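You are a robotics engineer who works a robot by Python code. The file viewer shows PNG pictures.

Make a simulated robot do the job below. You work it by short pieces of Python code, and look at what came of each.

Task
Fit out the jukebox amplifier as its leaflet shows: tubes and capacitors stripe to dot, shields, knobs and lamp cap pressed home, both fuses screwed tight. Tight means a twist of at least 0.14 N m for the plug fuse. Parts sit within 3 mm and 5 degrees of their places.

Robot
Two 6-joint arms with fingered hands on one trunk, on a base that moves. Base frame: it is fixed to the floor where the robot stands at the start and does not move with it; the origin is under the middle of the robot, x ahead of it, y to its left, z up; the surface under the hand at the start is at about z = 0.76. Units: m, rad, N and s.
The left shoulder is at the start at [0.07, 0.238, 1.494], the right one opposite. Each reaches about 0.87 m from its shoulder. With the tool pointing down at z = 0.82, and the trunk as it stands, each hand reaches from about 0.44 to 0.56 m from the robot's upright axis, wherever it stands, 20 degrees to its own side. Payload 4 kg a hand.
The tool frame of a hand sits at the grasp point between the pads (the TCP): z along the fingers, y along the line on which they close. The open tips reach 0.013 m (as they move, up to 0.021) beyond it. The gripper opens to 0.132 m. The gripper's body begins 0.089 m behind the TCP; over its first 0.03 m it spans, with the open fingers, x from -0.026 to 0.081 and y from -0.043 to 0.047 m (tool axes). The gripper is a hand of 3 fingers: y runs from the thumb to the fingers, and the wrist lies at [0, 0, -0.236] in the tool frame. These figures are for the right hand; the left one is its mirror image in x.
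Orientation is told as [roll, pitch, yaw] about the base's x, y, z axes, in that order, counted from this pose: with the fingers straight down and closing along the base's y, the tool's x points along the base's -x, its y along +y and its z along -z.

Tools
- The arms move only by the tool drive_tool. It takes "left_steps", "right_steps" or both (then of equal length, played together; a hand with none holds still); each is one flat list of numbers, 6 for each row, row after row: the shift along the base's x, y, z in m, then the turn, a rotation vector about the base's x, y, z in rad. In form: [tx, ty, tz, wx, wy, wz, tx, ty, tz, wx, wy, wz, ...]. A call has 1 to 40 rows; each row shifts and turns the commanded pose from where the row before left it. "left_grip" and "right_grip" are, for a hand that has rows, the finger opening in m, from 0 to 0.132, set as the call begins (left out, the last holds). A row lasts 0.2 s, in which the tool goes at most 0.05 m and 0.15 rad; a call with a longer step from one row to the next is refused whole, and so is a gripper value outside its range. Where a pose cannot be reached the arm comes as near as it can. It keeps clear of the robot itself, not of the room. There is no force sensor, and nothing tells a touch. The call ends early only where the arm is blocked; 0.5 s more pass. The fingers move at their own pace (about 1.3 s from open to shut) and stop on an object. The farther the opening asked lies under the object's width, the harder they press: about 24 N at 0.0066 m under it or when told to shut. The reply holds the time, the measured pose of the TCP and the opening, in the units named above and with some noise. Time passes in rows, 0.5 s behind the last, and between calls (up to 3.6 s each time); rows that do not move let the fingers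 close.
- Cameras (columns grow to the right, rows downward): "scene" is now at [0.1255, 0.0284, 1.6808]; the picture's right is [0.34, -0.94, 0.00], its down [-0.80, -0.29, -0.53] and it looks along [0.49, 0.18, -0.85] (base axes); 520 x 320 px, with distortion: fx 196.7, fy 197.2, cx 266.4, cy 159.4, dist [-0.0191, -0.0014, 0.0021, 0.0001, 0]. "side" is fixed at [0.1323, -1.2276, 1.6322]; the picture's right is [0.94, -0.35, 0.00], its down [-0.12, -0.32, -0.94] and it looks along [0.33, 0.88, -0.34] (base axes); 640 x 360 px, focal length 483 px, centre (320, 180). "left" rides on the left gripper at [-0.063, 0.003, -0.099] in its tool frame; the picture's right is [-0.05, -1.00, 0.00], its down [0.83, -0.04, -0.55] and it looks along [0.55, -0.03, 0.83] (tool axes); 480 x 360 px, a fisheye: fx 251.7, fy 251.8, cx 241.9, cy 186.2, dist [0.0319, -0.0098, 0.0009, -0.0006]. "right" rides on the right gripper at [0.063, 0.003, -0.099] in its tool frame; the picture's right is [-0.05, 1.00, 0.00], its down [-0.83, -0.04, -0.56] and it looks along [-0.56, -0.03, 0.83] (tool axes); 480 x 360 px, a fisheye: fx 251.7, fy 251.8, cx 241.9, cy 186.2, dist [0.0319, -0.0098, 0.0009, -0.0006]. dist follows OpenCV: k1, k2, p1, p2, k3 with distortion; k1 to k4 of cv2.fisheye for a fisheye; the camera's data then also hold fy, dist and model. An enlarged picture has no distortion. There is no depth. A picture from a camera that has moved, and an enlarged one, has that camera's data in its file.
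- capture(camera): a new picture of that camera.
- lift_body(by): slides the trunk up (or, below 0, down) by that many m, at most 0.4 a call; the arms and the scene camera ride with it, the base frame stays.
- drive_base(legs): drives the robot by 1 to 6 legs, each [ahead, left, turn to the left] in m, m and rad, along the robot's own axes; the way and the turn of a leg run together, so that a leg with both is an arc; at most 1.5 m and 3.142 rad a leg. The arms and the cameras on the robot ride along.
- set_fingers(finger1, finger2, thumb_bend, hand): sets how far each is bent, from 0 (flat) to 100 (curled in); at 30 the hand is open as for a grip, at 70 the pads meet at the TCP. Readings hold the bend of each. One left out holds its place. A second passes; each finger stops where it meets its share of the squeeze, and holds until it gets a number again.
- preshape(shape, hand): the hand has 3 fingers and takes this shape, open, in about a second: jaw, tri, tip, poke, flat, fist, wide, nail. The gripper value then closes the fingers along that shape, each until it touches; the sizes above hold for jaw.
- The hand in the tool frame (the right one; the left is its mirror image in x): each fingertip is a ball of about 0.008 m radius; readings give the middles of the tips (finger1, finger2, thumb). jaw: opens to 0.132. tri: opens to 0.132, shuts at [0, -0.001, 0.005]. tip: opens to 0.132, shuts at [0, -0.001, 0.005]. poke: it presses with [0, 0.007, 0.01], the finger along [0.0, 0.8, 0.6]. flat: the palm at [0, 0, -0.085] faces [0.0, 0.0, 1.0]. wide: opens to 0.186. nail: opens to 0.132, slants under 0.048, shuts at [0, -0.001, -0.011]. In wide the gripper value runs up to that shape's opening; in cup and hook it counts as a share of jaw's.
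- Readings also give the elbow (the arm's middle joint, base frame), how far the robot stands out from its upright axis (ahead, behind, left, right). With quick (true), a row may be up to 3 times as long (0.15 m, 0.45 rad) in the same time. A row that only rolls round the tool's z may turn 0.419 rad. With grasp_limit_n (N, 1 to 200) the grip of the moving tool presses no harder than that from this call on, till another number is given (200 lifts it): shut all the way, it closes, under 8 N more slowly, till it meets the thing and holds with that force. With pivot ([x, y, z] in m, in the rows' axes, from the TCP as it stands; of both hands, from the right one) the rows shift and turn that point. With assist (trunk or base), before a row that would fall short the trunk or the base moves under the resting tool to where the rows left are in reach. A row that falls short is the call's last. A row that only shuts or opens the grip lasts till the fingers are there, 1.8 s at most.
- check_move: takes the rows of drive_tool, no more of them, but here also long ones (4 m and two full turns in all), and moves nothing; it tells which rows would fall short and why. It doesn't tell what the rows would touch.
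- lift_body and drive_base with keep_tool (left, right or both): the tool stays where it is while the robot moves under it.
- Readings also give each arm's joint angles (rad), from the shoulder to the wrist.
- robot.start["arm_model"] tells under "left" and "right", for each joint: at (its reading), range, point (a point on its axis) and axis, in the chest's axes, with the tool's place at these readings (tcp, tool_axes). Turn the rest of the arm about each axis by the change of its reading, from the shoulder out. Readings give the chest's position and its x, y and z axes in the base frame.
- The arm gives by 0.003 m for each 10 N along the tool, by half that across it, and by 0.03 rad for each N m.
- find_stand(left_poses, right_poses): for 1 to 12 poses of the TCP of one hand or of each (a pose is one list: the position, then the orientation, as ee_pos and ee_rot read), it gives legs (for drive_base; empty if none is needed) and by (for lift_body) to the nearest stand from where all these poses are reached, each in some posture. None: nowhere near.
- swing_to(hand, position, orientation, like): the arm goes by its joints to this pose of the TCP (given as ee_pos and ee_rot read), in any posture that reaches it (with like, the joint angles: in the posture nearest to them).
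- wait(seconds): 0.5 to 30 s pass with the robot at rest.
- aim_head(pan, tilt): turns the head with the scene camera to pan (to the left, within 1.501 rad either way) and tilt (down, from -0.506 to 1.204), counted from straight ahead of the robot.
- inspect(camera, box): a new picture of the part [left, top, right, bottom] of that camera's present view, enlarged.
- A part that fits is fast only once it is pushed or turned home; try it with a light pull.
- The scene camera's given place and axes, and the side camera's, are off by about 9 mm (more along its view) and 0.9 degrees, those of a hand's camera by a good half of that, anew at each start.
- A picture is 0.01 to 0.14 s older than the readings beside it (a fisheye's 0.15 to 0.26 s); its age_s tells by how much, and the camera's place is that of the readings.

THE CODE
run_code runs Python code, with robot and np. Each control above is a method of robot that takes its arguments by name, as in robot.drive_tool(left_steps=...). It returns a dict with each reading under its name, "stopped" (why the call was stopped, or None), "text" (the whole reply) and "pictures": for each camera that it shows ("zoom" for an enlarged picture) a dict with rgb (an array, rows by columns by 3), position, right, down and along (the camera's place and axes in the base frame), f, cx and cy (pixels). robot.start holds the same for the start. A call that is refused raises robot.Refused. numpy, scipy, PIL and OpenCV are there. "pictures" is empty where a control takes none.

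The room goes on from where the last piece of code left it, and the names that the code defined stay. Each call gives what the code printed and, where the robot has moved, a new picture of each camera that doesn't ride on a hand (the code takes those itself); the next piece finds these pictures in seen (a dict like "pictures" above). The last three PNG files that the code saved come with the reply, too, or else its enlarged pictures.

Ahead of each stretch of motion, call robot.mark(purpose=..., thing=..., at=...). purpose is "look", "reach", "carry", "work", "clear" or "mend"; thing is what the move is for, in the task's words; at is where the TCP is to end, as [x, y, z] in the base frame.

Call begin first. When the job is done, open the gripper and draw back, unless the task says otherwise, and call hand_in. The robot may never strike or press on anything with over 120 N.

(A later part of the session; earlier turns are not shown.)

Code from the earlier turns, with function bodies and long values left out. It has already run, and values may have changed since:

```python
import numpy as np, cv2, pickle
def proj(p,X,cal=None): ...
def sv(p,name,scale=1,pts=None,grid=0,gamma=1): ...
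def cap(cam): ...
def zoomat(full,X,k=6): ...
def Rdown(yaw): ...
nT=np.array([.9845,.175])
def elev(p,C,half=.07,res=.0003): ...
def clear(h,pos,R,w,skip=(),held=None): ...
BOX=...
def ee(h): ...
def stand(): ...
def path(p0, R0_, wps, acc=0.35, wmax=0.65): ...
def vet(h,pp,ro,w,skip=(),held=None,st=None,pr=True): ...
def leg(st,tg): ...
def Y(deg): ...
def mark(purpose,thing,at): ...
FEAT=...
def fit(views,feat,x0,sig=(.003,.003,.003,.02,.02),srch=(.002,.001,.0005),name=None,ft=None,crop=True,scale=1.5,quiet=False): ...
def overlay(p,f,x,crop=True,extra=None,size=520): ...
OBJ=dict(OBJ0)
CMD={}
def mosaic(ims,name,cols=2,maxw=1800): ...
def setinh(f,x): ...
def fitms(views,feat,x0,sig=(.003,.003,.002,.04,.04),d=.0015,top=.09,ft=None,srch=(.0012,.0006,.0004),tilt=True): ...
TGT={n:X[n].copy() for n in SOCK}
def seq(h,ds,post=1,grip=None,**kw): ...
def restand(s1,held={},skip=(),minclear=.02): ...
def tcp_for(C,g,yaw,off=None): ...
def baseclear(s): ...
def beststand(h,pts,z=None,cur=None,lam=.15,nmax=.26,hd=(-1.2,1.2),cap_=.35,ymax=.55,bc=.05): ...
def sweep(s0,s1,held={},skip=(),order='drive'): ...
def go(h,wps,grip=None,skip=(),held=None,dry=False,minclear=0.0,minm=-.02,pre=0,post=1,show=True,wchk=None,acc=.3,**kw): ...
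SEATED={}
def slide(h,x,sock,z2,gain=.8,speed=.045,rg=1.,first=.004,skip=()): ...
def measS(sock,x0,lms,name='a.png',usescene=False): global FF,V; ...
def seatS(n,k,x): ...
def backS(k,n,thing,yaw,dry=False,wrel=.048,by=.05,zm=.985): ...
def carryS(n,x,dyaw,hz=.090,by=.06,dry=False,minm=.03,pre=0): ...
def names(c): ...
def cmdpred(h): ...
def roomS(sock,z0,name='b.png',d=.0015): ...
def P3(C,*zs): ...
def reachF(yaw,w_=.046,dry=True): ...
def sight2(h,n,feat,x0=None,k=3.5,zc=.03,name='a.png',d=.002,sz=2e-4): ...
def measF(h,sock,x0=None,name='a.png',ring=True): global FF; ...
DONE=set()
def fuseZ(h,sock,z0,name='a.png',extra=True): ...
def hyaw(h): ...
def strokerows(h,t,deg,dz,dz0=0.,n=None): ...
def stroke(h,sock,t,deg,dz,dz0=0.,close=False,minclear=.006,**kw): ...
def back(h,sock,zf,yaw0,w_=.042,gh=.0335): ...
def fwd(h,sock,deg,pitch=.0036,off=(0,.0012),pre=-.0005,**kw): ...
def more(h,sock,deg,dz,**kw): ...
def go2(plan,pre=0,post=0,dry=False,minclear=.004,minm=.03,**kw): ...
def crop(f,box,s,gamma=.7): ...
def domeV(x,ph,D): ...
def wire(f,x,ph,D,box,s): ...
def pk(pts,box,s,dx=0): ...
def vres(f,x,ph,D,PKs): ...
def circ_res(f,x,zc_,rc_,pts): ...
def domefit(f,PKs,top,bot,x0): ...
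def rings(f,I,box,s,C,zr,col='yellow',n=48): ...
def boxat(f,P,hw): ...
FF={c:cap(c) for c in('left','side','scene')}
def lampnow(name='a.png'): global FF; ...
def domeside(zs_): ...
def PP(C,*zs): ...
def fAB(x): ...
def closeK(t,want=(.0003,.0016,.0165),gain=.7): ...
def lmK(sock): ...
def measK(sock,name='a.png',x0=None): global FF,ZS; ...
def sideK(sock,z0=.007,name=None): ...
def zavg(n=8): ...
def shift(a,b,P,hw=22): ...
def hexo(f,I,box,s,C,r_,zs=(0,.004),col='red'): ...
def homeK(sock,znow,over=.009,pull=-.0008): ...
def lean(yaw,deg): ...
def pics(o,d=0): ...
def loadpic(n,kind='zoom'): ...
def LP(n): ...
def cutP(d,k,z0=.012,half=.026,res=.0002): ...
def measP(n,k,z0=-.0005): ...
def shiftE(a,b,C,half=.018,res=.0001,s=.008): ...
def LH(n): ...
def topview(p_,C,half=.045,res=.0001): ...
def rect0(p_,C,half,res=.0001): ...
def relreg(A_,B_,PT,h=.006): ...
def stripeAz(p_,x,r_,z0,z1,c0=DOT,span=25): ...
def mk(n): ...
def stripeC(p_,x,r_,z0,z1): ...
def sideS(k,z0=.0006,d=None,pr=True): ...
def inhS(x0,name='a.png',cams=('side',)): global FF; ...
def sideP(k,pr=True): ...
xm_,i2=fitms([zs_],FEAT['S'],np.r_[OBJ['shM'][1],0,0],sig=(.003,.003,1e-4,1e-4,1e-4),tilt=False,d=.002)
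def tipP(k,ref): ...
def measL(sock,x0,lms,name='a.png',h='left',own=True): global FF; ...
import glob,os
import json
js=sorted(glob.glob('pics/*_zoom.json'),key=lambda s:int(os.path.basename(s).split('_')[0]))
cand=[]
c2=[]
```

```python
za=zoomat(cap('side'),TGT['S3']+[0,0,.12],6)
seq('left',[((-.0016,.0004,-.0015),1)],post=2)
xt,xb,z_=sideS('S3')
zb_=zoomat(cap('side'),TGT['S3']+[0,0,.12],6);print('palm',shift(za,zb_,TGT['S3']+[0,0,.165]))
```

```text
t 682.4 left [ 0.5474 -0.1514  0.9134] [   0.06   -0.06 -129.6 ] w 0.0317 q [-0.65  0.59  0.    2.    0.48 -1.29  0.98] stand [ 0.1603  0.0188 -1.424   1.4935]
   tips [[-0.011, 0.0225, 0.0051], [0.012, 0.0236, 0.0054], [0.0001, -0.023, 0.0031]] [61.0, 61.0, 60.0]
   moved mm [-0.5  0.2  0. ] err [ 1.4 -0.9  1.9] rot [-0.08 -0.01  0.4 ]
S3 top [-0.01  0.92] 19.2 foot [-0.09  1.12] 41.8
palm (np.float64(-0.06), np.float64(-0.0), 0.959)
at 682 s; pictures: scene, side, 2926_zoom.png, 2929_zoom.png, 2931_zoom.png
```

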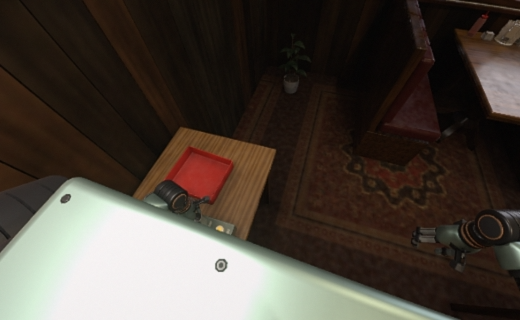

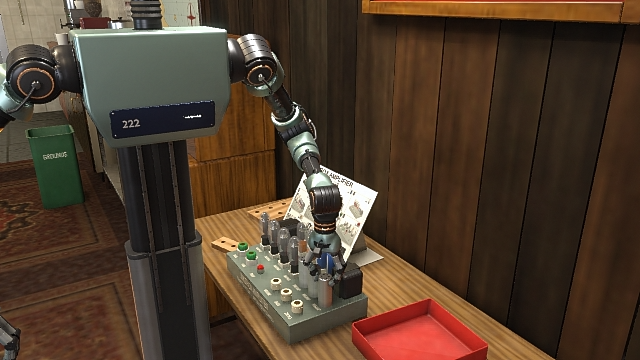

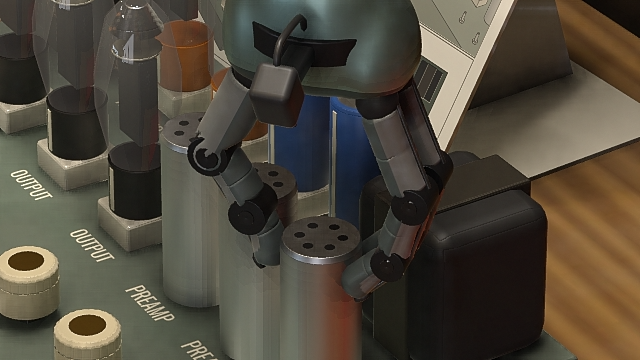

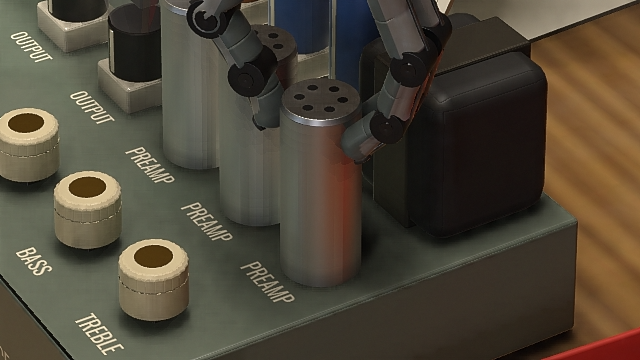

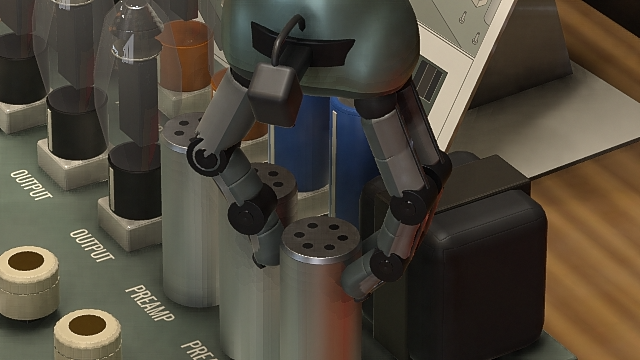

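```python
seq('left',[((.001,-.0002,-.002),1),((0,0,-.0075),3),((0,0,0),2)],post=0)
xt,xb,z_=sideS('S3')
zb_=zoomat(cap('side'),TGT['S3']+[0,0,.12],6);print('palm',shift(za,zb_,TGT['S3']+[0,0,.165]))
sv(elev(z_,TGT['S3']+[0,0,.045],.055,.0002),'a.png',1,gamma=.8);
```

```text
t 683.7 left [ 0.547  -0.1504  0.9113] [   0.29   -0.11 -129.72] w 0.0322 q [-0.64  0.58  0.    1.99  0.47 -1.29  0.96] stand [ 0.1603  0.0189 -1.424   1.4929]
   tips [[-0.011, 0.0225, 0.0051], [0.012, 0.0236, 0.0054], [0.0001, -0.023, 0.0031]] [62.0, 61.0, 60.0]
   moved mm [-0.4  1.  -2.1] err [-0.   0.3  9.3] rot [-0.27 -0.15  0.28]
S3 top [0.03 0.9 ] 19.4 foot [-0.09  1.06] 40.7
palm (np.float64(-0.06), np.float64(-1.78), 0.792)
at 684 s; pictures: scene, side, a.png
```

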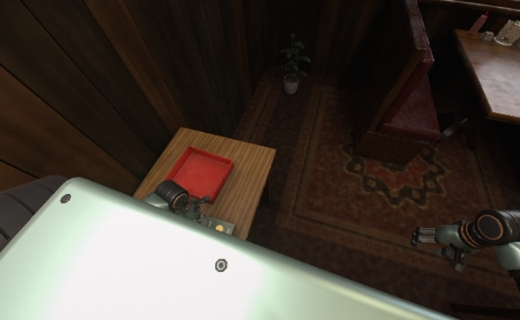

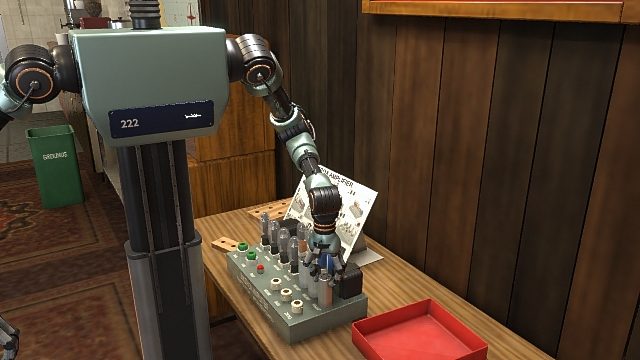

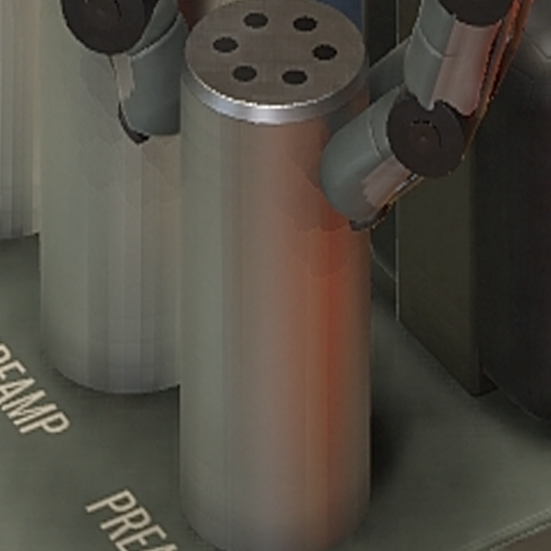

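```python
OBJ.pop('shM',None);OBJ['iS3']=('S',TGT['S3'].copy());DONE.add('S3')
print({k:np.round(v_[:2],3).tolist() for k,v_ in TGT.items()})
cur=stand()
print('now',ARM['left'].solve(cur,np.array(PP(TGT['S1'],.885,.915,.96,1.01)),Rdown(0))[1].round(2))
res=[]
for sx in np.arange(.39,.50,.01):
    for sy in np.arange(-.08,.10,.01):
        C=np.array([sx,sy,.830])
        dmin=min((np.linalg.norm(C[:2]-v_[:2]),k) for k,v_ in TGT.items())
        if dmin[0]>.055: res.append((round(sx,2),round(sy,2),round(dmin[0],3),dmin[1],round(C[:2]@nT,3)))
print(res)
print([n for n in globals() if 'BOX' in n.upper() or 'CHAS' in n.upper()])
```

```text
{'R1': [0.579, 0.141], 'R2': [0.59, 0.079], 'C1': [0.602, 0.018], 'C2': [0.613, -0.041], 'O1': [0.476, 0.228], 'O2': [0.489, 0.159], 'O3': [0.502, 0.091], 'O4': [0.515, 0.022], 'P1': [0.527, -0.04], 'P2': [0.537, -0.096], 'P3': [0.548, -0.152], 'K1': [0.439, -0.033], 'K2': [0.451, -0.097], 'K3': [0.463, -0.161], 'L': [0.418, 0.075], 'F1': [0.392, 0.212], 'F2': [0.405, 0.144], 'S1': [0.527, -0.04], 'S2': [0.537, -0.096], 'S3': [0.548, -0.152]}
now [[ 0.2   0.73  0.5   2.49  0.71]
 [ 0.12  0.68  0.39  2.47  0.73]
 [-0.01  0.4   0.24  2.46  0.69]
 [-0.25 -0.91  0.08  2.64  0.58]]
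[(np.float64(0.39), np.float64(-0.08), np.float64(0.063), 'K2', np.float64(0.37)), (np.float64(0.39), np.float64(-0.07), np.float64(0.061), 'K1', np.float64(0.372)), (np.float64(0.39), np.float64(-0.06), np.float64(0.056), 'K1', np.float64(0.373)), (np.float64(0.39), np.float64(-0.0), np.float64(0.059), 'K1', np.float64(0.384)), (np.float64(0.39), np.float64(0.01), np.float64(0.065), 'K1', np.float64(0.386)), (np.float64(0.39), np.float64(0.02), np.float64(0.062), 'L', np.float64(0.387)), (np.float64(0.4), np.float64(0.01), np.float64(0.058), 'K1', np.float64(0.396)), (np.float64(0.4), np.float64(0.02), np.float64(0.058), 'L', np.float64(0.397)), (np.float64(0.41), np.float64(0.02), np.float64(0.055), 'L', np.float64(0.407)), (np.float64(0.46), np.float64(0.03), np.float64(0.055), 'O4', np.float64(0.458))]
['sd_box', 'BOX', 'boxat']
at 684 s; pictures: none, as the robot has not moved
```

```python
print(BOX)
def spotclear(C,yaw,w=.05):
    a=clear('left',tcp_for(C,.083,yaw,(.0003,.001)),Y(yaw),w,('iS1',),None)
    b=clear('left',tcp_for(np.array(C)+[0,0,.001],.083,yaw,(.0003,.001)),Y(yaw),.034,('chassis','table','iS1'),('S',.075))
    return round(min(a[0],b[0])*1e3,1),a[1] if a[0]<b[0] else b[1]
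for C in [(.43,.02,.83),(.44,.022,.83),(.45,.025,.83),(.42,.02,.83),(.455,.02,.83)]:
    print(C,[(yaw,)+spotclear(C,yaw) for yaw in(-130,-110,-100,-90,-80,-70,-55)])
for yaw in range(-130,-44,5):
    a=clear('left',tcp_for(SEATED['S1'],.085,yaw,(.0003,.001)),Y(yaw),.05,('iS1','iP1','sP1'));b=clear('left',tcp_for(TGT['P1'],.053,yaw,(.0003,.002)),Y(yaw),.034,('iS1','iP1','sP1'));print(yaw,'%.1f%s %.1f%s'%(a[0]*1e3,a[1],b[0]*1e3,b[1]),end='; ')
```

```text
{'leaflet': (array([0.7219, 0.3056, 0.8938]), array([[ 0.231 ,  0.4671, -0.8535],
       [-0.973 ,  0.1093, -0.2035],
       [-0.0018,  0.8774,  0.4797]]), (0.213, np.float64(0.1524518198074213), 0.004)), 'tr1': (array([0.564, 0.221, 0.871]), array([[ 0.9827, -0.1853,  0.    ],
       [ 0.1853,  0.9827,  0.    ],
       [ 0.    ,  0.    ,  1.    ]]), (0.034, 0.036, 0.041)), 'tr2': (array([ 0.626, -0.124,  0.871]), array([[ 0.9827, -0.1853,  0.    ],
       [ 0.1853,  0.9827,  0.    ],
       [ 0.    ,  0.    ,  1.    ]]), (0.034, 0.036, 0.041)), 'chassis': (array([0.5136, 0.0425, 0.795 ]), array([[ 0.9827, -0.1853,  0.    ],
       [ 0.1853,  0.9827,  0.    ],
       [ 0.    ,  0.    ,  1.    ]]), (0.131, 0.229, 0.035)), 'tray': (array([ 0.731, -0.343,  0.791]), array([[ 0.9945, -0.1045,  0.    ],
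       [ 0.1045,  0.9945,  0.    ],
       [ 0.    ,  0.    ,  1.    ]]), (0.13, 0.113, 0.031)), 'jukebox': (array([0.5  , 1.35 , 0.692]), array([[ 0.9827, -0.1853,  0.    ],
       [ 0.1853,  0.9827,  0.    ],
       [ 0.    ,  0.    ,  1.    ]]), (0.4, 0.33, 0.7)), 'rack': (array([0.654 , 0.641 , 0.7705]), array([[ 0.9455, -0.3256,  0.    ],
       [ 0.3256,  0.9455,  0.    ],
       [ 0.    ,  0.    ,  1.    ]]), (0.137, 0.068, 0.0105)), 'rack2': (array([0.3885, 0.3736, 0.77  ]), array([[ 0.5289,  0.8487,  0.    ],
       [-0.8487,  0.5289,  0.    ],
       [ 0.    ,  0.    ,  1.    ]]), (0.0865, 0.0315, 0.01))}
(0.43, 0.02, 0.83) [(-130, np.float64(17.2), 'iO4'), (-110, np.float64(5.9), 'iO4'), (-100, np.float64(4.5), 'iO4'), (-90, np.float64(6.8), 'iO4'), (-80, np.float64(4.7), 'iO4'), (-70, np.float64(5.0), 'iO4'), (-55, np.float64(11.7), 'iO4')]
(0.44, 0.022, 0.83) [(-130, np.float64(7.5), 'iO4'), (-110, np.float64(-4.0), 'iO4'), (-100, np.float64(-4.9), 'iO4'), (-90, np.float64(-1.1), 'iO4'), (-80, np.float64(-4.9), 'iO4'), (-70, np.float64(-4.3), 'iO4'), (-55, np.float64(4.0), 'iO4')]
(0.45, 0.025, 0.83) [(-130, np.float64(-2.6), 'iO4'), (-110, np.float64(-13.5), 'iO4'), (-100, np.float64(-13.0), 'iO4'), (-90, np.float64(-10.8), 'iO4'), (-80, np.float64(-14.1), 'iO4'), (-70, np.float64(-11.8), 'iO4'), (-55, np.float64(-2.8), 'iO4')]
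(0.42, 0.02, 0.83) [(-130, np.float64(22.2), 'iK1'), (-110, np.float64(14.8), 'iO4'), (-100, np.float64(13.5), 'iO4'), (-90, np.float64(15.7), 'iO4'), (-80, np.float64(13.6), 'iO4'), (-70, np.float64(13.9), 'iO4'), (-55, np.float64(20.5), 'iO4')]
(0.455, 0.02, 0.83) [(-130, np.float64(-3.7), 'iO4'), (-110, np.float64(-16.1), 'iO4'), (-100, np.float64(-18.2), 'iO4'), (-90, np.float64(-13.7), 'iO4'), (-80, np.float64(-17.0), 'iO4'), (-70, np.float64(-17.9), 'iO4'), (-55, np.float64(-9.6), 'iO4')]
-130 -3.3iS2 -4.5iS2; -125 -0.4iS2 -1.4iS2; -120 2.7iS2 1.9iS2; -115 6.0iS2 5.1iS2; -110 9.2iS2 8.2iS2; -105 12.3iS2 11.1iS2; -100 15.2iS2 13.6iS2; -95 18.2iS2 15.8iS2; -90 20.0iC2 18.0iS2; -85 18.5iC2 16.8iC2; -80 17.4iC2 15.9iC2; -75 17.0iC2 15.6iC2; -70 17.2iC2 16.0iC2; -65 18.1iC2 17.1iC2; -60 18.4iO4 17.9iO4; -55 15.0iO4 14.4iO4; -50 11.7iO4 10.9iO4; -45 8.4iO4 7.4iO4;
at 684 s; pictures: none, as the robot has not moved
```

```python
SP1=np.array([.418,.02,.830])
print([(yaw,)+spotclear(SP1,yaw) for yaw in(-70,-65,-60,-55)])
pts=PP(TGT['S1'],.885,.915,.96,1.012)+PP(SP1,.912,.95)+[np.array([.46,-.03,1.01])]
for lam in(.15,.5,1.):
    s1,m=beststand('left',pts,z=1.493,cur=cur,lam=lam,hd=(-1.7,-.8),cap_=.25)
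    print(lam,s1,m,'baseclear',round(baseclear(s1),3),'leg',np.round(leg(cur,s1),3))
s1,m=beststand('left',pts,z=1.493,cur=cur,lam=.5,hd=(cur[2]-1e-3,cur[2]+1e-3),cap_=.25);print(s1,m,np.round(leg(cur,s1),3))
print(ARM['left'].solve(s1,np.array(pts),Y(-60))[1].round(2))
```

```text
[(-70, np.float64(15.8), 'iO4'), (-65, np.float64(17.2), 'iO4'), (-60, np.float64(19.5), 'iO4'), (-55, np.float64(21.6), 'iK1')]
0.15 [ 0.093  0.177 -1.424  1.493] 0.25 baseclear 0.178 leg [-0.166 -0.043  0.   ]
0.5 [ 0.093  0.176 -1.424  1.493] 0.25 baseclear 0.178 leg [-0.165 -0.044  0.   ]
1.0 [ 0.093  0.176 -1.424  1.493] 0.25 baseclear 0.178 leg [-0.165 -0.044  0.   ]
[ 0.093  0.176 -1.424  1.493] 0.25 [-0.165 -0.044  0.   ]
[[0.71 0.73 0.77 2.33 0.72]
 [0.67 0.71 0.66 2.28 0.68]
 [0.62 0.55 0.52 2.17 0.65]
 [0.53 0.25 0.37 2.   0.74]
 [0.47 0.47 0.44 2.62 0.63]
 [0.43 0.55 0.31 2.58 0.55]
 [0.58 0.64 0.25 2.28 0.44]]
at 684 s; pictures: none, as the robot has not moved
```

```python
p0,R0_=CMD['left'];up=np.r_[p0[:2]+[.004,-.004],1.005]
mark('clear','shield',up)
seq('left',[((0,0,.008),2)],post=0)
seq('left',[((0,0,0),2)],post=0,grip=.05)
_=sideS('S3')
p0=CMD['left'][0]
go('left',[(p0+[0,0,.03],None,.12,.01),(up,Y(-110),.2)],skip=('iS3','iP3','sP3'),minclear=.004,minm=.05,post=0)
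tgS=tcp_for(SEATED['S1'],.085,-60,(.0003,.001))
print(sweep(stand(),s1))
mark('mend','shield',tgS)
restand(s1,minclear=.012)
print(ARM['left'].solve(stand(),np.array(pts),Y(-60))[1].round(2))
for k in('S1','S2','S3'): sideS(k)
```

```text
t 684.5 left [ 0.5465 -0.1513  0.912 ] [   0.17    0.   -129.6 ] w 0.0318 q [-0.65  0.59  0.    2.    0.48 -1.28  0.97] stand [ 0.1602  0.0188 -1.426   1.4929]
   tips [[-0.011, 0.0225, 0.0051], [0.012, 0.0236, 0.0054], [0.0001, -0.023, 0.0031]] [62.0, 61.0, 60.0]
   moved mm [-0.5 -0.9  0.7] err [-0.5 -0.6  2. ] rot [-0.11 -0.13  0.4 ]
t 685.8 left [ 0.5486 -0.151   0.9085] [  -0.17    0.   -129.6 ] w 0.05 q [-0.65  0.58  0.    1.99  0.48 -1.28  0.97] stand [ 0.1603  0.0189 -1.424   1.4924]
   tips [[-0.0126, 0.033, 0.0049], [0.0118, 0.0328, 0.0053], [0.0002, -0.0335, 0.0039]] [55.0, 55.0, 55.0]
   moved mm [ 2.1  0.3 -3.5] err [ 1.6 -0.3 -1.5] rot [0.11 0.13 0.4 ]
S3 top [0.07 0.91] 19.0 foot [-0.11  1.13] 41.8
rows 7 margins [0.38 0.3  0.24 2.15 0.67 1.3 ] clear 5.9 mm tr2 row 0
t 687.5 left [ 0.5525 -0.1554  1.0031] [  -0.23    0.   -109.89] w 0.05 q [-0.8   1.11  0.    2.27  0.73 -1.21  1.74] stand [ 0.1602  0.0188 -1.424   1.4924]
   tips [[-0.0126, 0.033, 0.0049], [0.0118, 0.0328, 0.0053], [0.0002, -0.0335, 0.0039]] [55.0, 55.0, 55.0]
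   err mm [ 1.5 -0.7 -1.9] rot deg [0.08 0.22 0.11]
  base clear 140 mm
  sweep left 28 mm iO4
  sweep right 265 mm table
0.0280977350294113
  base clear 140 mm
  sweep left 29 mm iO4
  sweep right 265 mm table
stand [ 0.0921  0.1725 -1.428   1.492 ] wanted [ 0.093  0.176 -1.424  1.493]
t 689.5 left [ 0.4843 -0.003   1.005 ] [  -0.23   -0.11 -110.18] w 0.05 q [-0.8   1.12  0.    2.27  0.74 -1.2   1.74] stand [ 0.0921  0.1725 -1.428   1.492 ]
   tips [[-0.0126, 0.033, 0.0049], [0.0118, 0.0328, 0.0053], [0.0002, -0.0335, 0.0039]] [55.0, 55.0, 55.0]
t 689.5 right [-0.2496 -0.2371  1.0371] [  0.17  -0.23 -91.21] w 0.0428 q [-0.24  0.83  0.    2.    0.81 -1.62 -1.09] stand [ 0.0921  0.1725 -1.428   1.492 ]
   tips [[0.012, 0.0301, 0.0048], [-0.0116, 0.0301, 0.0044], [0.0001, -0.0314, 0.0052]] [56.0, 57.0, 57.0]
[[0.69 0.75 0.76 2.32 0.74]
 [0.65 0.69 0.65 2.27 0.7 ]
 [0.59 0.52 0.51 2.16 0.68]
 [0.48 0.18 0.36 1.98 0.79]
 [0.45 0.49 0.43 2.61 0.64]
 [0.42 0.57 0.3  2.56 0.56]
 [0.55 0.6  0.24 2.26 0.47]]
S1 top [-0.12  0.83] 16.8 foot [0.1  0.99] 27.3
S2 top [-0.07  0.69] 19.1 foot [0.04 1.09] 33.1
S3 top [-0.07  0.68] 20.5 foot [-0.04  1.05] 34.7
at 690 s; pictures: scene, side, 2949_zoom.png, 2951_zoom.png, 2953_zoom.png
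```

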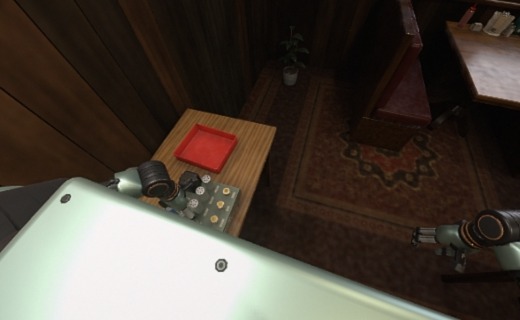

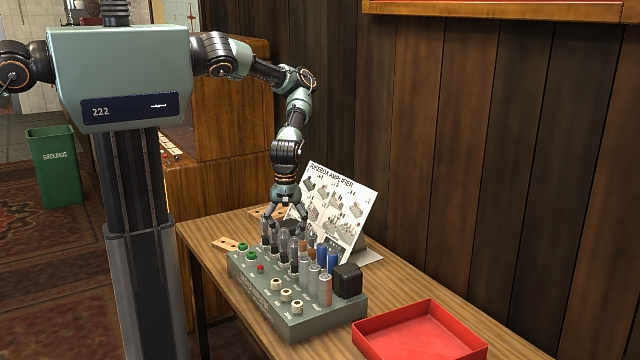

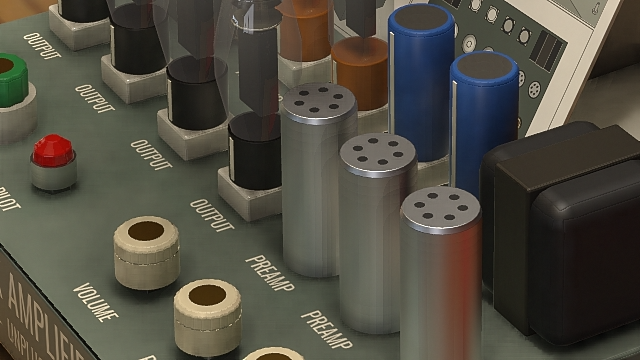

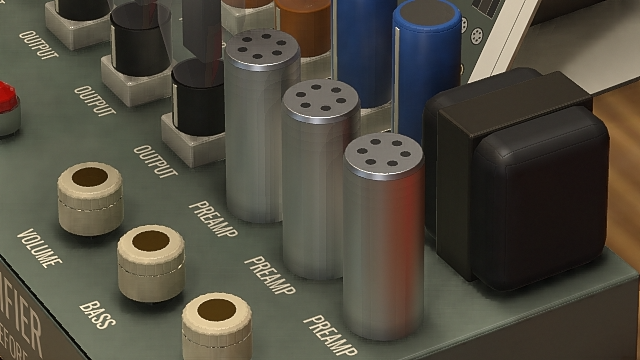

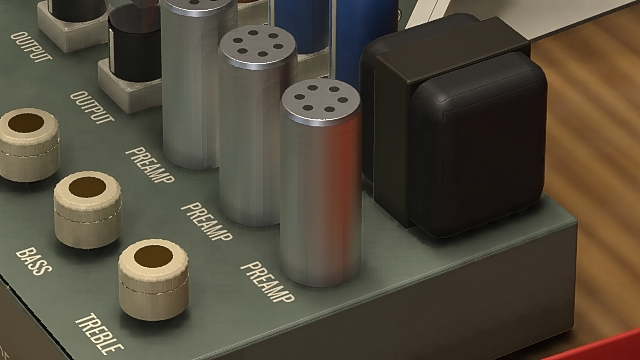

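```python
p0=CMD['left'][0]
wS=[(tgS+[-.006,.005,.075],Y(-66),.2,.02),(tgS+[0,0,.03],Y(-60),.12)]
go('left',wS,minclear=.008,minm=.05,post=2)
xS,pS,RS_,fS,tS=sight2('left','iS1',FEAT['S'][2:],x0=SEATED['S1'],k=2.5,zc=.08,name='b.png')
want=np.array([.0003,.0008,.085]);d=CMD['left'][1]@(tS-want)*[.7,.7,1];print(d)
```

```text
rows 11 margins [0.38 0.3  0.25 2.09 0.67 0.7 ] clear 17.4 mm iS1 row 11
t 692.2 left [ 0.5223 -0.0411  0.9463] [ -0.17  -0.23 -59.99] w 0.05 q [-0.56  0.78  0.    1.98  0.67 -1.31  2.24] stand [ 0.0921  0.1724 -1.428   1.4923]
   tips [[-0.0126, 0.033, 0.0049], [0.0118, 0.0328, 0.0053], [0.0002, -0.0335, 0.0039]] [55.0, 55.0, 55.0]
   err mm [-3.5 -0.3  0.7] rot deg [-0.28  0.03  0.01]
fit [ 0.526  -0.0403  0.8308] tilt deg [0. 0.] sd [0.11 0.13 0.19] [0.01 0.01] [('left', 21, 0.86)]
part in tool [  0.86   3.94 117.43] tool [ 0.5232 -0.0422  0.9482] cmd [ 0.5258 -0.0408  0.9456]
[ 0.0017  0.0014 -0.0324]
at 692 s; pictures: scene, side, b.png
```

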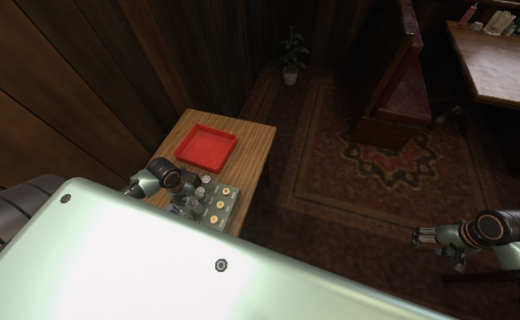

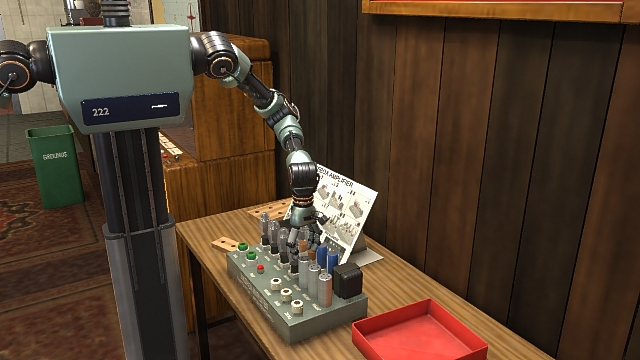

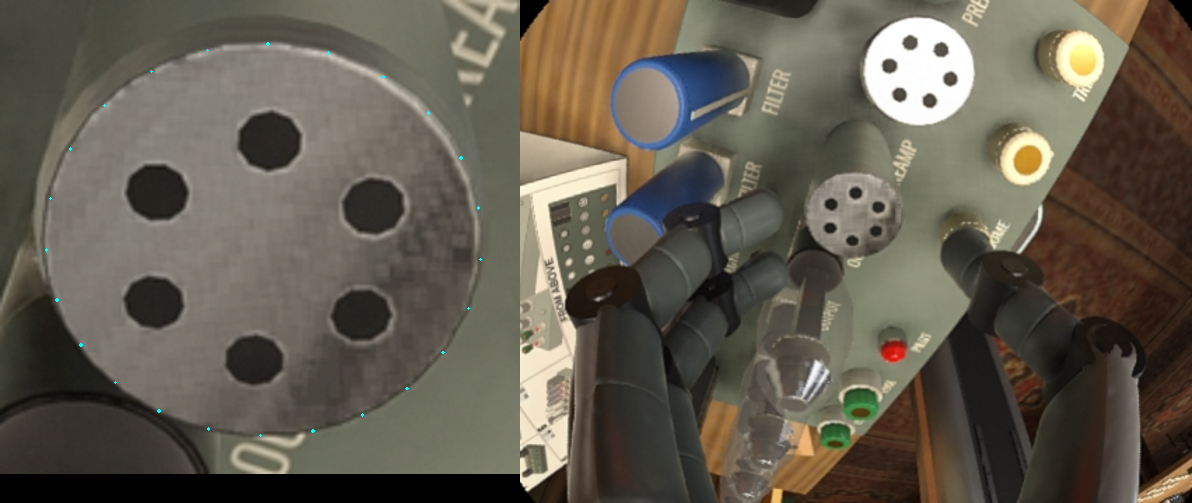

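```python
xS,pS,RS_,fS,tS=sight2('left','iS1',FEAT['S'][2:],x0=SEATED['S1'],k=2.5,zc=.08,name='b.png')
d=CMD['left'][1]@(tS-want)*[.7,.7,1];print(d);assert np.linalg.norm(d[:2])<.003
go('left',[(CMD['left'][0]+d,None,.06)],skip=('iS1','iP1','sP1'),minclear=.005,post=2,minm=.05)
xS,pS,RS_,fS,tS=sight2('left','iS1',FEAT['S'][2:],x0=SEATED['S1'],k=2,zc=.08,name='b.png',sz=.002)
_=sideS('S1')
```

```text
fit [ 0.526  -0.0403  0.8308] tilt deg [0. 0.] sd [0.1  0.13 0.19] [0.01 0.01] [('left', 21, 0.95)]
part in tool [  0.86   3.94 117.41] tool [ 0.5232 -0.0422  0.9482] cmd [ 0.5258 -0.0408  0.9456]
[ 0.0017  0.0014 -0.0324]
rows 4 margins [0.62 0.59 0.55 2.2  0.67 0.78] clear 17.8 mm iC2 row 4
t 693.5 left [ 0.5281 -0.0389  0.9146] [ -0.17  -0.23 -59.99] w 0.05 q [-0.52  0.69  0.    1.87  0.61 -1.28  2.14] stand [ 0.0921  0.1724 -1.428   1.4923]
   tips [[-0.0126, 0.033, 0.0049], [0.0118, 0.0328, 0.0053], [0.0002, -0.0335, 0.0039]] [55.0, 55.0, 55.0]
   err mm [0.6 0.5 1.4] rot deg [-0.28  0.03  0.01]
fit [ 0.5255 -0.0384  0.8296] tilt deg [-0.  0.] sd [0.18 0.2  0.36] [0.01 0.01] [('left', 21, 0.76)]
part in tool [ 1.73 -1.36 85.27] tool [ 0.5277 -0.0388  0.9149] cmd [ 0.5275 -0.0394  0.9132]
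S1 top [-0.    0.88] 14.9 foot [0.11 0.96] 23.3
at 694 s; pictures: scene, side, b.png
```

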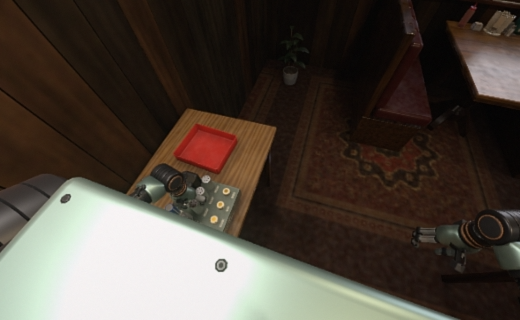

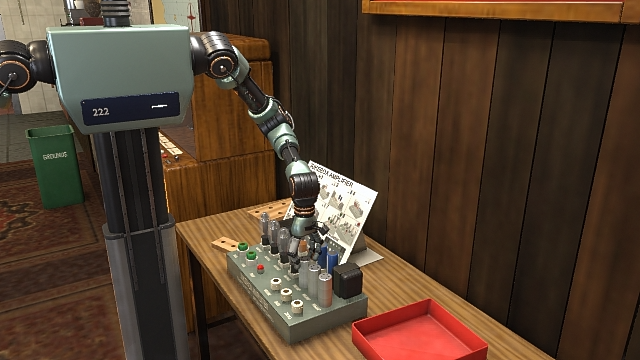

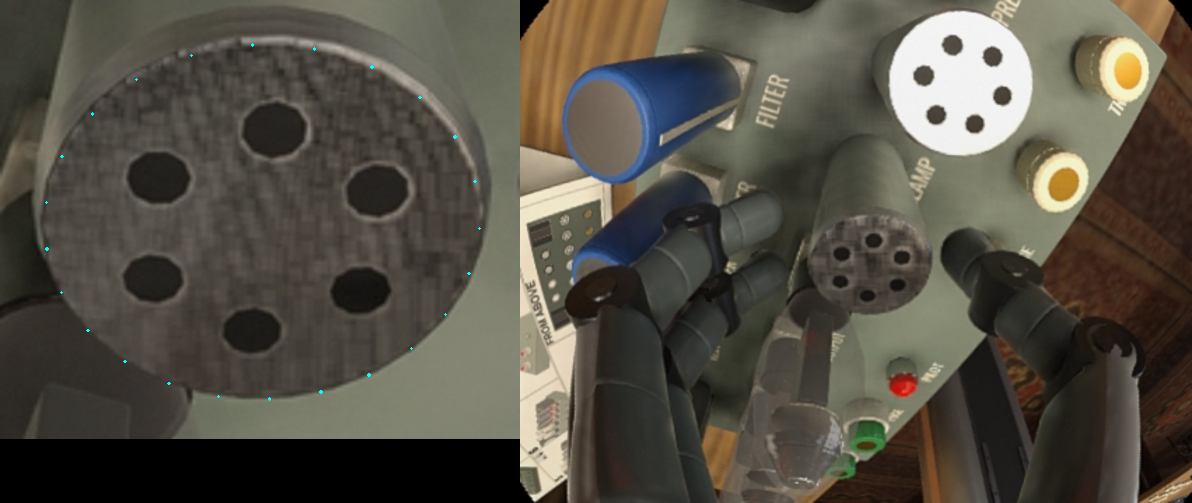

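```python
def inhS(x0,k,name='a.png'):
    global FF
    FF={c:cap(c) for c in('left','side')};f=FF['left'];z=zoomat(f,x0[:3]+[0,0,.055],1.8)
    xh,ims=fitms([z],FEAT['S'],x0,sig=(.002,.002,.002,.025,.025),d=.001,srch=(.0012,.0007,.0004));setinh(f,xh)
    zs_=zoomat(FF['side'],xh[:3]+[0,0,.03],6);lo=[FEAT['S'][0],('s',.003,.05,.019,.019)]
    xs_,i2=fit([zs_],lo,xh,sig=(.002,.0001,.002,1e-4,.02),srch=(.0015,.0008,.0004),quiet=True)
    print('hand',((xh[:3]-TGT[k])*1000).round(2),np.degrees(xh[3:]).round(2),'side',((xs_[:3]-TGT[k])*1000).round(2),np.degrees(xs_[3:]).round(2))
    C=TGT[k]+[0,0,min(.06,max(.02,xh[2]-.83))]
    mosaic(ims+[overlay(zs_,lo,xs_,size=400),sv(elev(zs_,C,.045,.00018),None,1,gamma=.8)],name,3);return xh,xs_
d=CMD['left'][1]@np.r_[.6*(tS[:2]-want[:2]),0];print(d)
seq('left',[(d,1),((0,0,0),4)],post=0,grip=0.0)
_=sideS('S1');GR1=(CMD['left'][0].copy(),ee('left')[0].copy())
xh0,_=inhS(np.r_[SEATED['S1'],0,0],'S1')
seq('left',[((0,0,.008),3),((0,0,.012),2)],post=1)
xh,xs_=inhS(np.r_[TGT['S1']+[0,0,.0215],0,0],'S1')
```

```text
[-0.0016  0.0001  0.    ]
t 695.0 left [ 0.5266 -0.0392  0.9133] [ -0.17  -0.23 -59.99] w 0.0324 q [-0.52  0.68  0.    1.87  0.6  -1.28  2.14] stand [ 0.0921  0.1724 -1.428   1.4923]
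   tips [[-0.0121, 0.0234, 0.005], [0.0111, 0.0226, 0.0049], [-0.0001, -0.0245, 0.0029]] [61.0, 61.0, 60.0]
   moved mm [-1.5 -0.3 -1.3] err [0.6 0.1 0.1] rot [-0.28  0.03  0.01]
S1 top [1.39 1.11] 12.5 foot [0.07 1.  ] 26.3
fit [ 0.526  -0.0403  0.8308] tilt deg [-0.24  1.71] sd [0.12 0.11 0.26] [0.11 0.11] [('left', 68, 0.9)]
in hand [ 0.38 -0.77 82.91] [-0.87  1.44]
hand [-0.52 -0.19  0.78] [-0.24  1.71] side [-0.13 -0.19  0.96] [-0.24  1.1 ]
t 696.5 left [ 0.5258 -0.0398  0.9344] [ -0.17  -0.23 -59.99] w 0.0323 q [-0.55  0.74  0.    1.94  0.64 -1.3   2.2 ] stand [ 0.0921  0.1724 -1.428   1.4923]
   tips [[-0.0121, 0.0234, 0.005], [0.0119, 0.0217, 0.0055], [-0.0001, -0.0245, 0.0029]] [61.0, 62.0, 60.0]
   moved mm [-0.8 -0.6 21.1] err [-0.2 -0.5  1.2] rot [-0.28  0.03  0.01]
fit [ 0.5252 -0.0417  0.8516] tilt deg [-0.69  0.14] sd [0.25 0.26 0.24] [0.16 0.18] [('left', 43, 0.77)]
in hand [-1.53  1.38 82.19] [0.2  0.21]
hand [-1.36 -1.62 21.6 ] [-0.69  0.14] side [-1.85 -1.62 21.71] [-0.69  1.27]
at 697 s; pictures: scene, side, a.png
```

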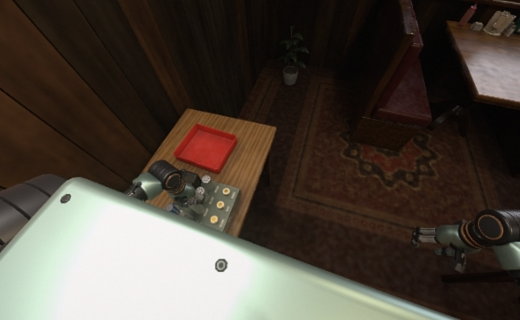

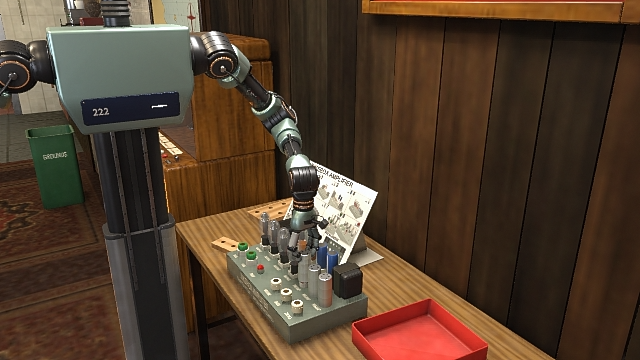

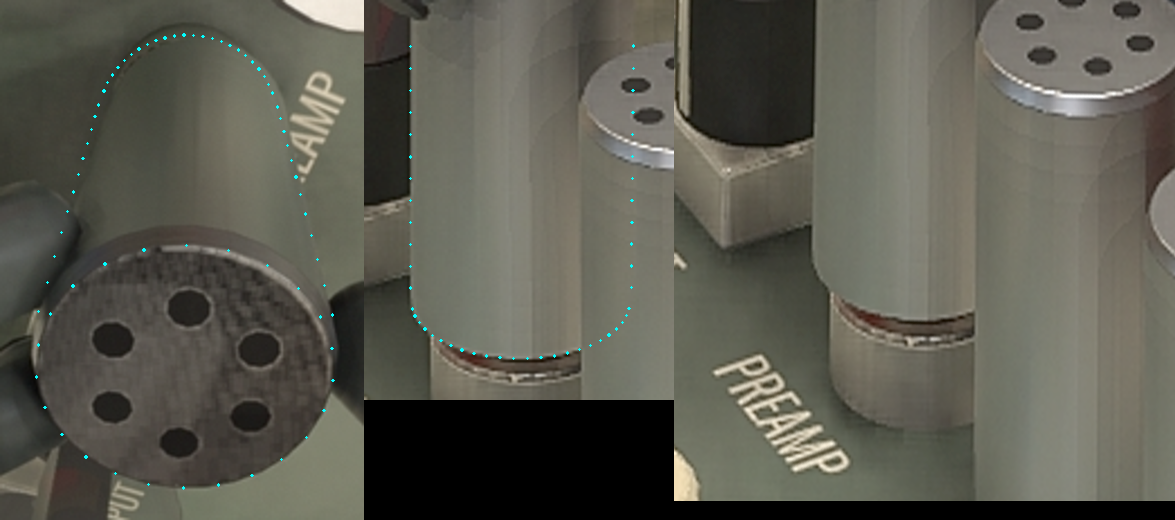

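```python
OBJ['shM']=('S',SP1.copy());OBJ.pop('iS1');DONE.discard('S1')
p0=CMD['left'][0];HS=('S',.0825-.008);top=p0+[.001,.001,.092-.0216];xv=cmdpred('left');print(xv)
spot=p0+(SP1-xv[:3])+[0,0,.0012]
wM=[(p0+[.001,.001,.012],None,.06,.004),(top+[0,0,.006],None,.1,.006),(np.array([.465,-.035,top[2]]),None,.18,.025),(spot+[.002,-.002,.05],None,.18,.02),(spot+[0,0,.015],None,.12,.005),(spot,None,.04)]
pp,ro=go('left',wM,skip=('shM','iP1','sP1','chassis'),held=HS,dry=True)
print([(round(float(np.linalg.norm(q_[:2]-p0[:2])*1000),1),round((q_[2]-p0[2]+.0216)*1000)) for q_ in pp])
mark('mend','shield',spot)
go('left',wM,skip=('shM','iP1','sP1','chassis'),held=HS,minclear=.008,minm=.05,post=2)
TGT['M']=SP1.copy();xh,xs_=inhS(cmdpred('left'),'M');TGT.pop('M')
zs_=zoomat(cap('side'),SP1+[0,0,.045],6);dP0=sideP('P1')
mosaic([overlay(zs_,FEAT['S'],xs_,size=500),sv(elev(dP0,TGT['P1']+[0,0,.03],.05,.0002),None,1,gamma=.8)],'b.png',2)
```

```text
[ 0.5279 -0.04    0.851  -0.0049  0.0014]
rows 14 margins [0.42 0.22 0.25 2.   0.49 0.51] clear 16.2 mm iO4 row 0
[(0.0, 22), (0.6, 27), (1.4, 39), (1.4, 57), (1.4, 76), (1.2, 95), (21.5, 96), (53.5, 91), (81.4, 78), (106.9, 61), (122.1, 43), (124.7, 24), (125.2, 14), (125.2, 7), (125.2, 2)]
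rows 14 margins [0.42 0.22 0.25 2.   0.49 0.51] clear 16.2 mm iO4 row 0
t 699.9 left [0.4164 0.0219 0.9144] [ -0.17  -0.34 -59.99] w 0.0324 q [-0.72  0.34  0.    2.1   0.26 -1.35  2.12] stand [ 0.0921  0.1724 -1.428   1.4917]
   tips [[-0.0121, 0.0234, 0.005], [0.0119, 0.0217, 0.0055], [-0.0001, -0.0245, 0.0029]] [61.0, 62.0, 60.0]
   err mm [0.4 1.3 1. ] rot deg [-0.38 -0.02  0.01]
fit [0.4168 0.0188 0.8322] tilt deg [-1.14  1.49] sd [0.14 0.12 0.27] [0.14 0.14] [('left', 59, 0.85)]
in hand [-1.16 -0.66 82.58] [0.01 1.63]
hand [-1.23 -1.17  2.21] [-1.14  1.49] side [-0.57 -1.17  2.63] [-1.14  1.7 ]
P1 base [-0.08 -0.56]
at 700 s; pictures: scene, side, a.png, b.png
```

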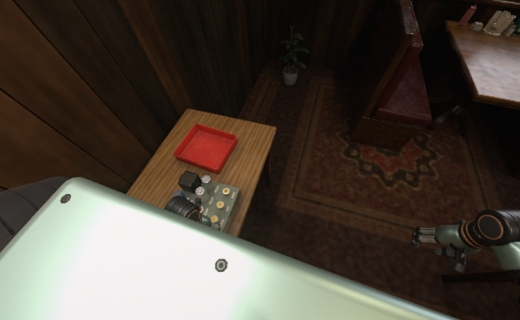

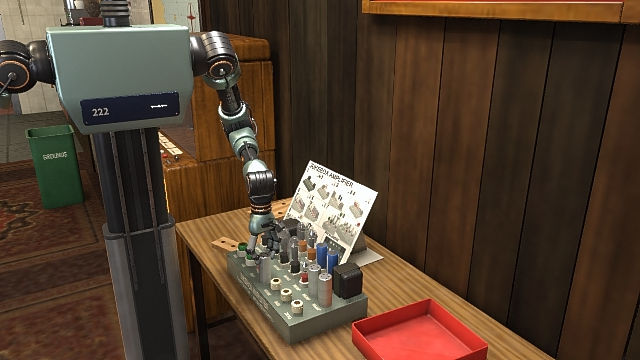

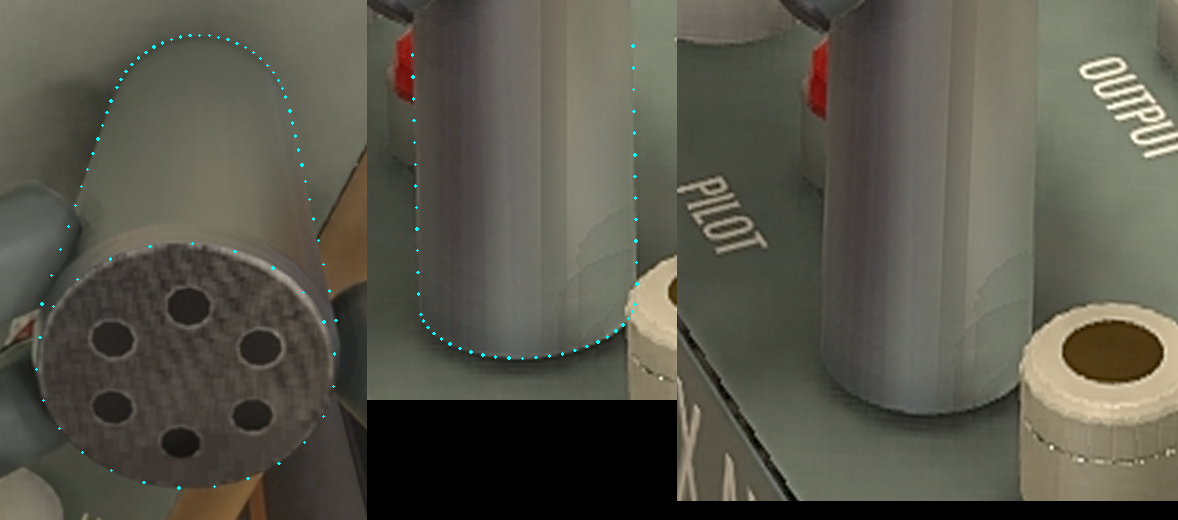

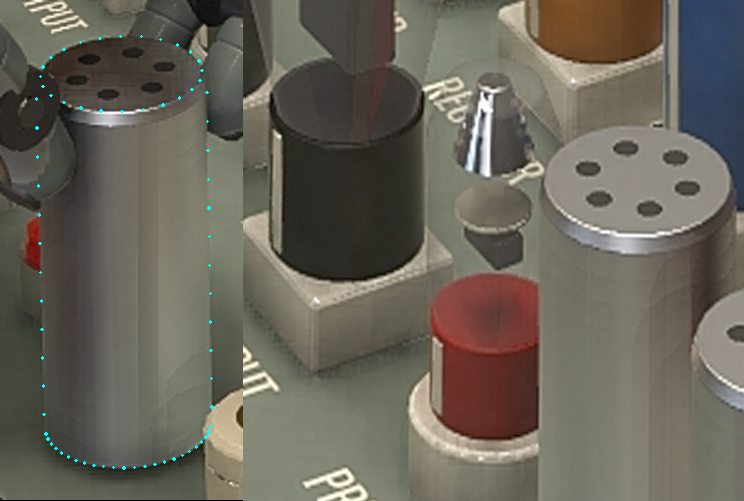

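```python
mark('clear','shield',CMD['left'][0]+[0,0,.035])
seq('left',[((0,0,-.0022,.008,-.012,0),1),((0,0,0),1)],post=0)
seq('left',[((0,0,0),2)],post=0,grip=.05)
p0=CMD['left'][0];tgP=tcp_for(TGT['P1'],.053,-60,(.0003,.002))
mark('mend','preamp tube',tgP)
go('left',[(p0+[0,0,.03],None,.12,.008),(np.array([.455,-.03,.95]),Y(-60),.18,.025),(tgP+[0,0,.042],None,.12)],skip=('shM','chassis'),minclear=.008,minm=.05,post=2)
xP,pP,RP_,fP,tP=sight2('left','iP1',FEAT['P'],x0=TGT['P1']-[0,0,.0006],k=3.5,zc=.03,name='b.png')
dP0=sideP('P1')
zs_=zoomat(cap('side'),OBJ['shM'][1]+[0,0,.045],6);xm_,i2=fitms([zs_],FEAT['S'],np.r_[OBJ['shM'][1],0,0],sig=(.003,.003,1e-4,1e-4,1e-4),tilt=False,d=.002)
mosaic([overlay(zs_,FEAT['S'],xm_,size=500),sv(elev(dP0,TGT['P1']+[0,0,.03],.05,.0002),None,1,gamma=.8)],'a.png',2)
```

```text
t 701.1 left [0.4177 0.0204 0.9128] [  0.69   0.29 -60.05] w 0.0325 q [-0.71  0.32  0.    2.09  0.24 -1.37  2.11] stand [ 0.0921  0.1724 -1.428   1.4918]
   tips [[-0.0121, 0.0234, 0.005], [0.011, 0.0214, 0.0046], [-0.0001, -0.0245, 0.0029]] [61.0, 62.0, 60.0]
   moved mm [ 1.3 -1.5 -1.6] err [ 1.7 -0.2  1.6] rot [ 0.13  0.24 -0.05]
t 702.5 left [0.4182 0.0203 0.9125] [  0.69   0.29 -60.05] w 0.05 q [-0.71  0.32  0.    2.09  0.24 -1.37  2.11] stand [ 0.0921  0.1724 -1.428   1.4917]
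   tips [[-0.0117, 0.0318, 0.0047], [0.0124, 0.0325, 0.0046], [-0.0002, -0.0345, 0.004]] [55.0, 55.0, 55.0]
   moved mm [ 0.5 -0.1 -0.3] err [ 2.2 -0.3  1.3] rot [ 0.13  0.24 -0.05]
rows 9 margins [0.44 0.46 0.34 2.21 0.53 0.78] clear 0.3 mm iO4 row 6
Traceback (most recent call last):
  File "code358", line 6, in <module>
    go('left',[(p0+[0,0,.03],None,.12,.008),(np.array([.455,-.03,.95]),Y(-60),.18,.025),(tgP+[0,0,.042],None,.12)],skip=('shM','chassis'),minclear=.008,minm=.05,post=2)
    ~~^^^^^^^^^^^^^^^^^^^^^^^^^^^^^^^^^^^^^^^^^^^^^^^^^^^^^^^^^^^^^^^^^^^^^^^^^^^^^^^^^^^^^^^^^^^^^^^^^^^^^^^^^^^^^^^^^^^^^^^^^^^^^^^^^^^^^^^^^^^^^^^^^^^^^^^^^^^^^^^^^^
  File "code94", line 18, in go
    assert c>=minclear and m>=minm and ok,'vet failed'
           ^^^^^^^^^^^^^^^^^^^^^^^^^^^^^^
AssertionError: vet failed
at 703 s; pictures: scene, side
```

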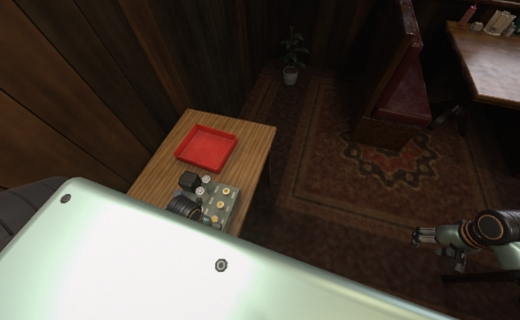

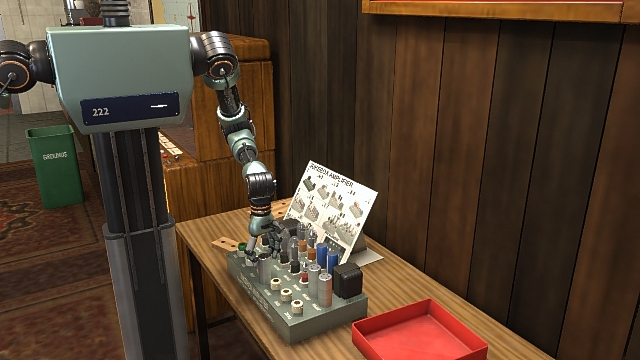

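```python
p0=CMD['left'][0];best=[]
for a in[(.43,-.03),(.44,-.045),(.45,-.055)]:
    for b in[(.50,-.055),(.505,-.06),(.51,-.055)]:
        w=[(p0+[0,0,.032],None,.12,.008),(np.r_[a,.952],Y(-60),.18,.02),(np.r_[b,.95],None,.18,.015),(tgP+[0,0,.042],None,.12)]
        pp,ro=path(*CMD['left'],w,.3);m,c=vet('left',pp,ro,.05,('shM','chassis'),None,pr=False);best.append((round(c,4),-len(pp),a,b,w))
best.sort(key=lambda t:(min(t[0],.015),t[1]),reverse=True);print([b[:4] for b in best]);wP=best[0][4]
go('left',wP,skip=('shM','chassis'),minclear=.008,minm=.05,post=2)
xP,pP,RP_,fP,tP=sight2('left','iP1',FEAT['P'],x0=TGT['P1']-[0,0,.0006],k=3.5,zc=.03,name='b.png')
dP0=sideP('P1')
zs_=zoomat(cap('side'),OBJ['shM'][1]+[0,0,.045],6);xm_,i2=fitms([zs_],FEAT['S'],np.r_[OBJ['shM'][1],0,0],sig=(.003,.003,1e-4,1e-4,1e-4),tilt=False,d=.002)
mosaic([overlay(zs_,FEAT['S'],xm_,size=500),sv(elev(dP0,TGT['P1']+[0,0,.03],.05,.0002),None,1,gamma=.8)],'a.png',2)
```

```text
[(np.float64(0.0156), -10, (0.43, -0.03), (0.505, -0.06)), (np.float64(0.0175), -10, (0.44, -0.045), (0.5, -0.055)), (np.float64(0.0198), -10, (0.44, -0.045), (0.505, -0.06)), (np.float64(0.0172), -10, (0.44, -0.045), (0.51, -0.055)), (np.float64(0.0189), -10, (0.45, -0.055), (0.5, -0.055)), (np.float64(0.0198), -10, (0.45, -0.055), (0.505, -0.06)), (np.float64(0.0198), -10, (0.45, -0.055), (0.51, -0.055)), (np.float64(0.0137), -10, (0.43, -0.03), (0.5, -0.055)), (np.float64(0.0121), -10, (0.43, -0.03), (0.51, -0.055))]
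rows 9 margins [0.44 0.46 0.33 2.21 0.48 0.79] clear 15.6 mm iO4 row 5
t 704.8 left [ 0.5253 -0.0413  0.941 ] [ -0.11   0.17 -60.05] w 0.05 q [-0.55  0.77  0.    1.95  0.67 -1.31  2.22] stand [ 0.0921  0.1724 -1.428   1.493 ]
   tips [[-0.0117, 0.0318, 0.0047], [0.0124, 0.0325, 0.0046], [-0.0002, -0.0345, 0.004]] [55.0, 55.0, 55.0]
   err mm [ 0.3  0.  -0.4] rot deg [ 0.09  0.19 -0.05]
fit [ 0.5269 -0.0409  0.8459] tilt deg [-0. -0.] sd [0.05 0.06 0.18] [0.01 0.01] [('left', 131, 0.74)]
part in tool [-0.37  0.98 95.71] tool [ 0.5261 -0.0412  0.9416] cmd [ 0.525  -0.0413  0.9414]
P1 base [ 0.03 -0.7 ]
fit [0.418  0.0193 0.83  ] tilt deg [0. 0.] sd [0.09 0.24 0.1 ] [0.01 0.01] [('side', 65, 0.77)]
at 705 s; pictures: scene, side, b.png, a.png
```

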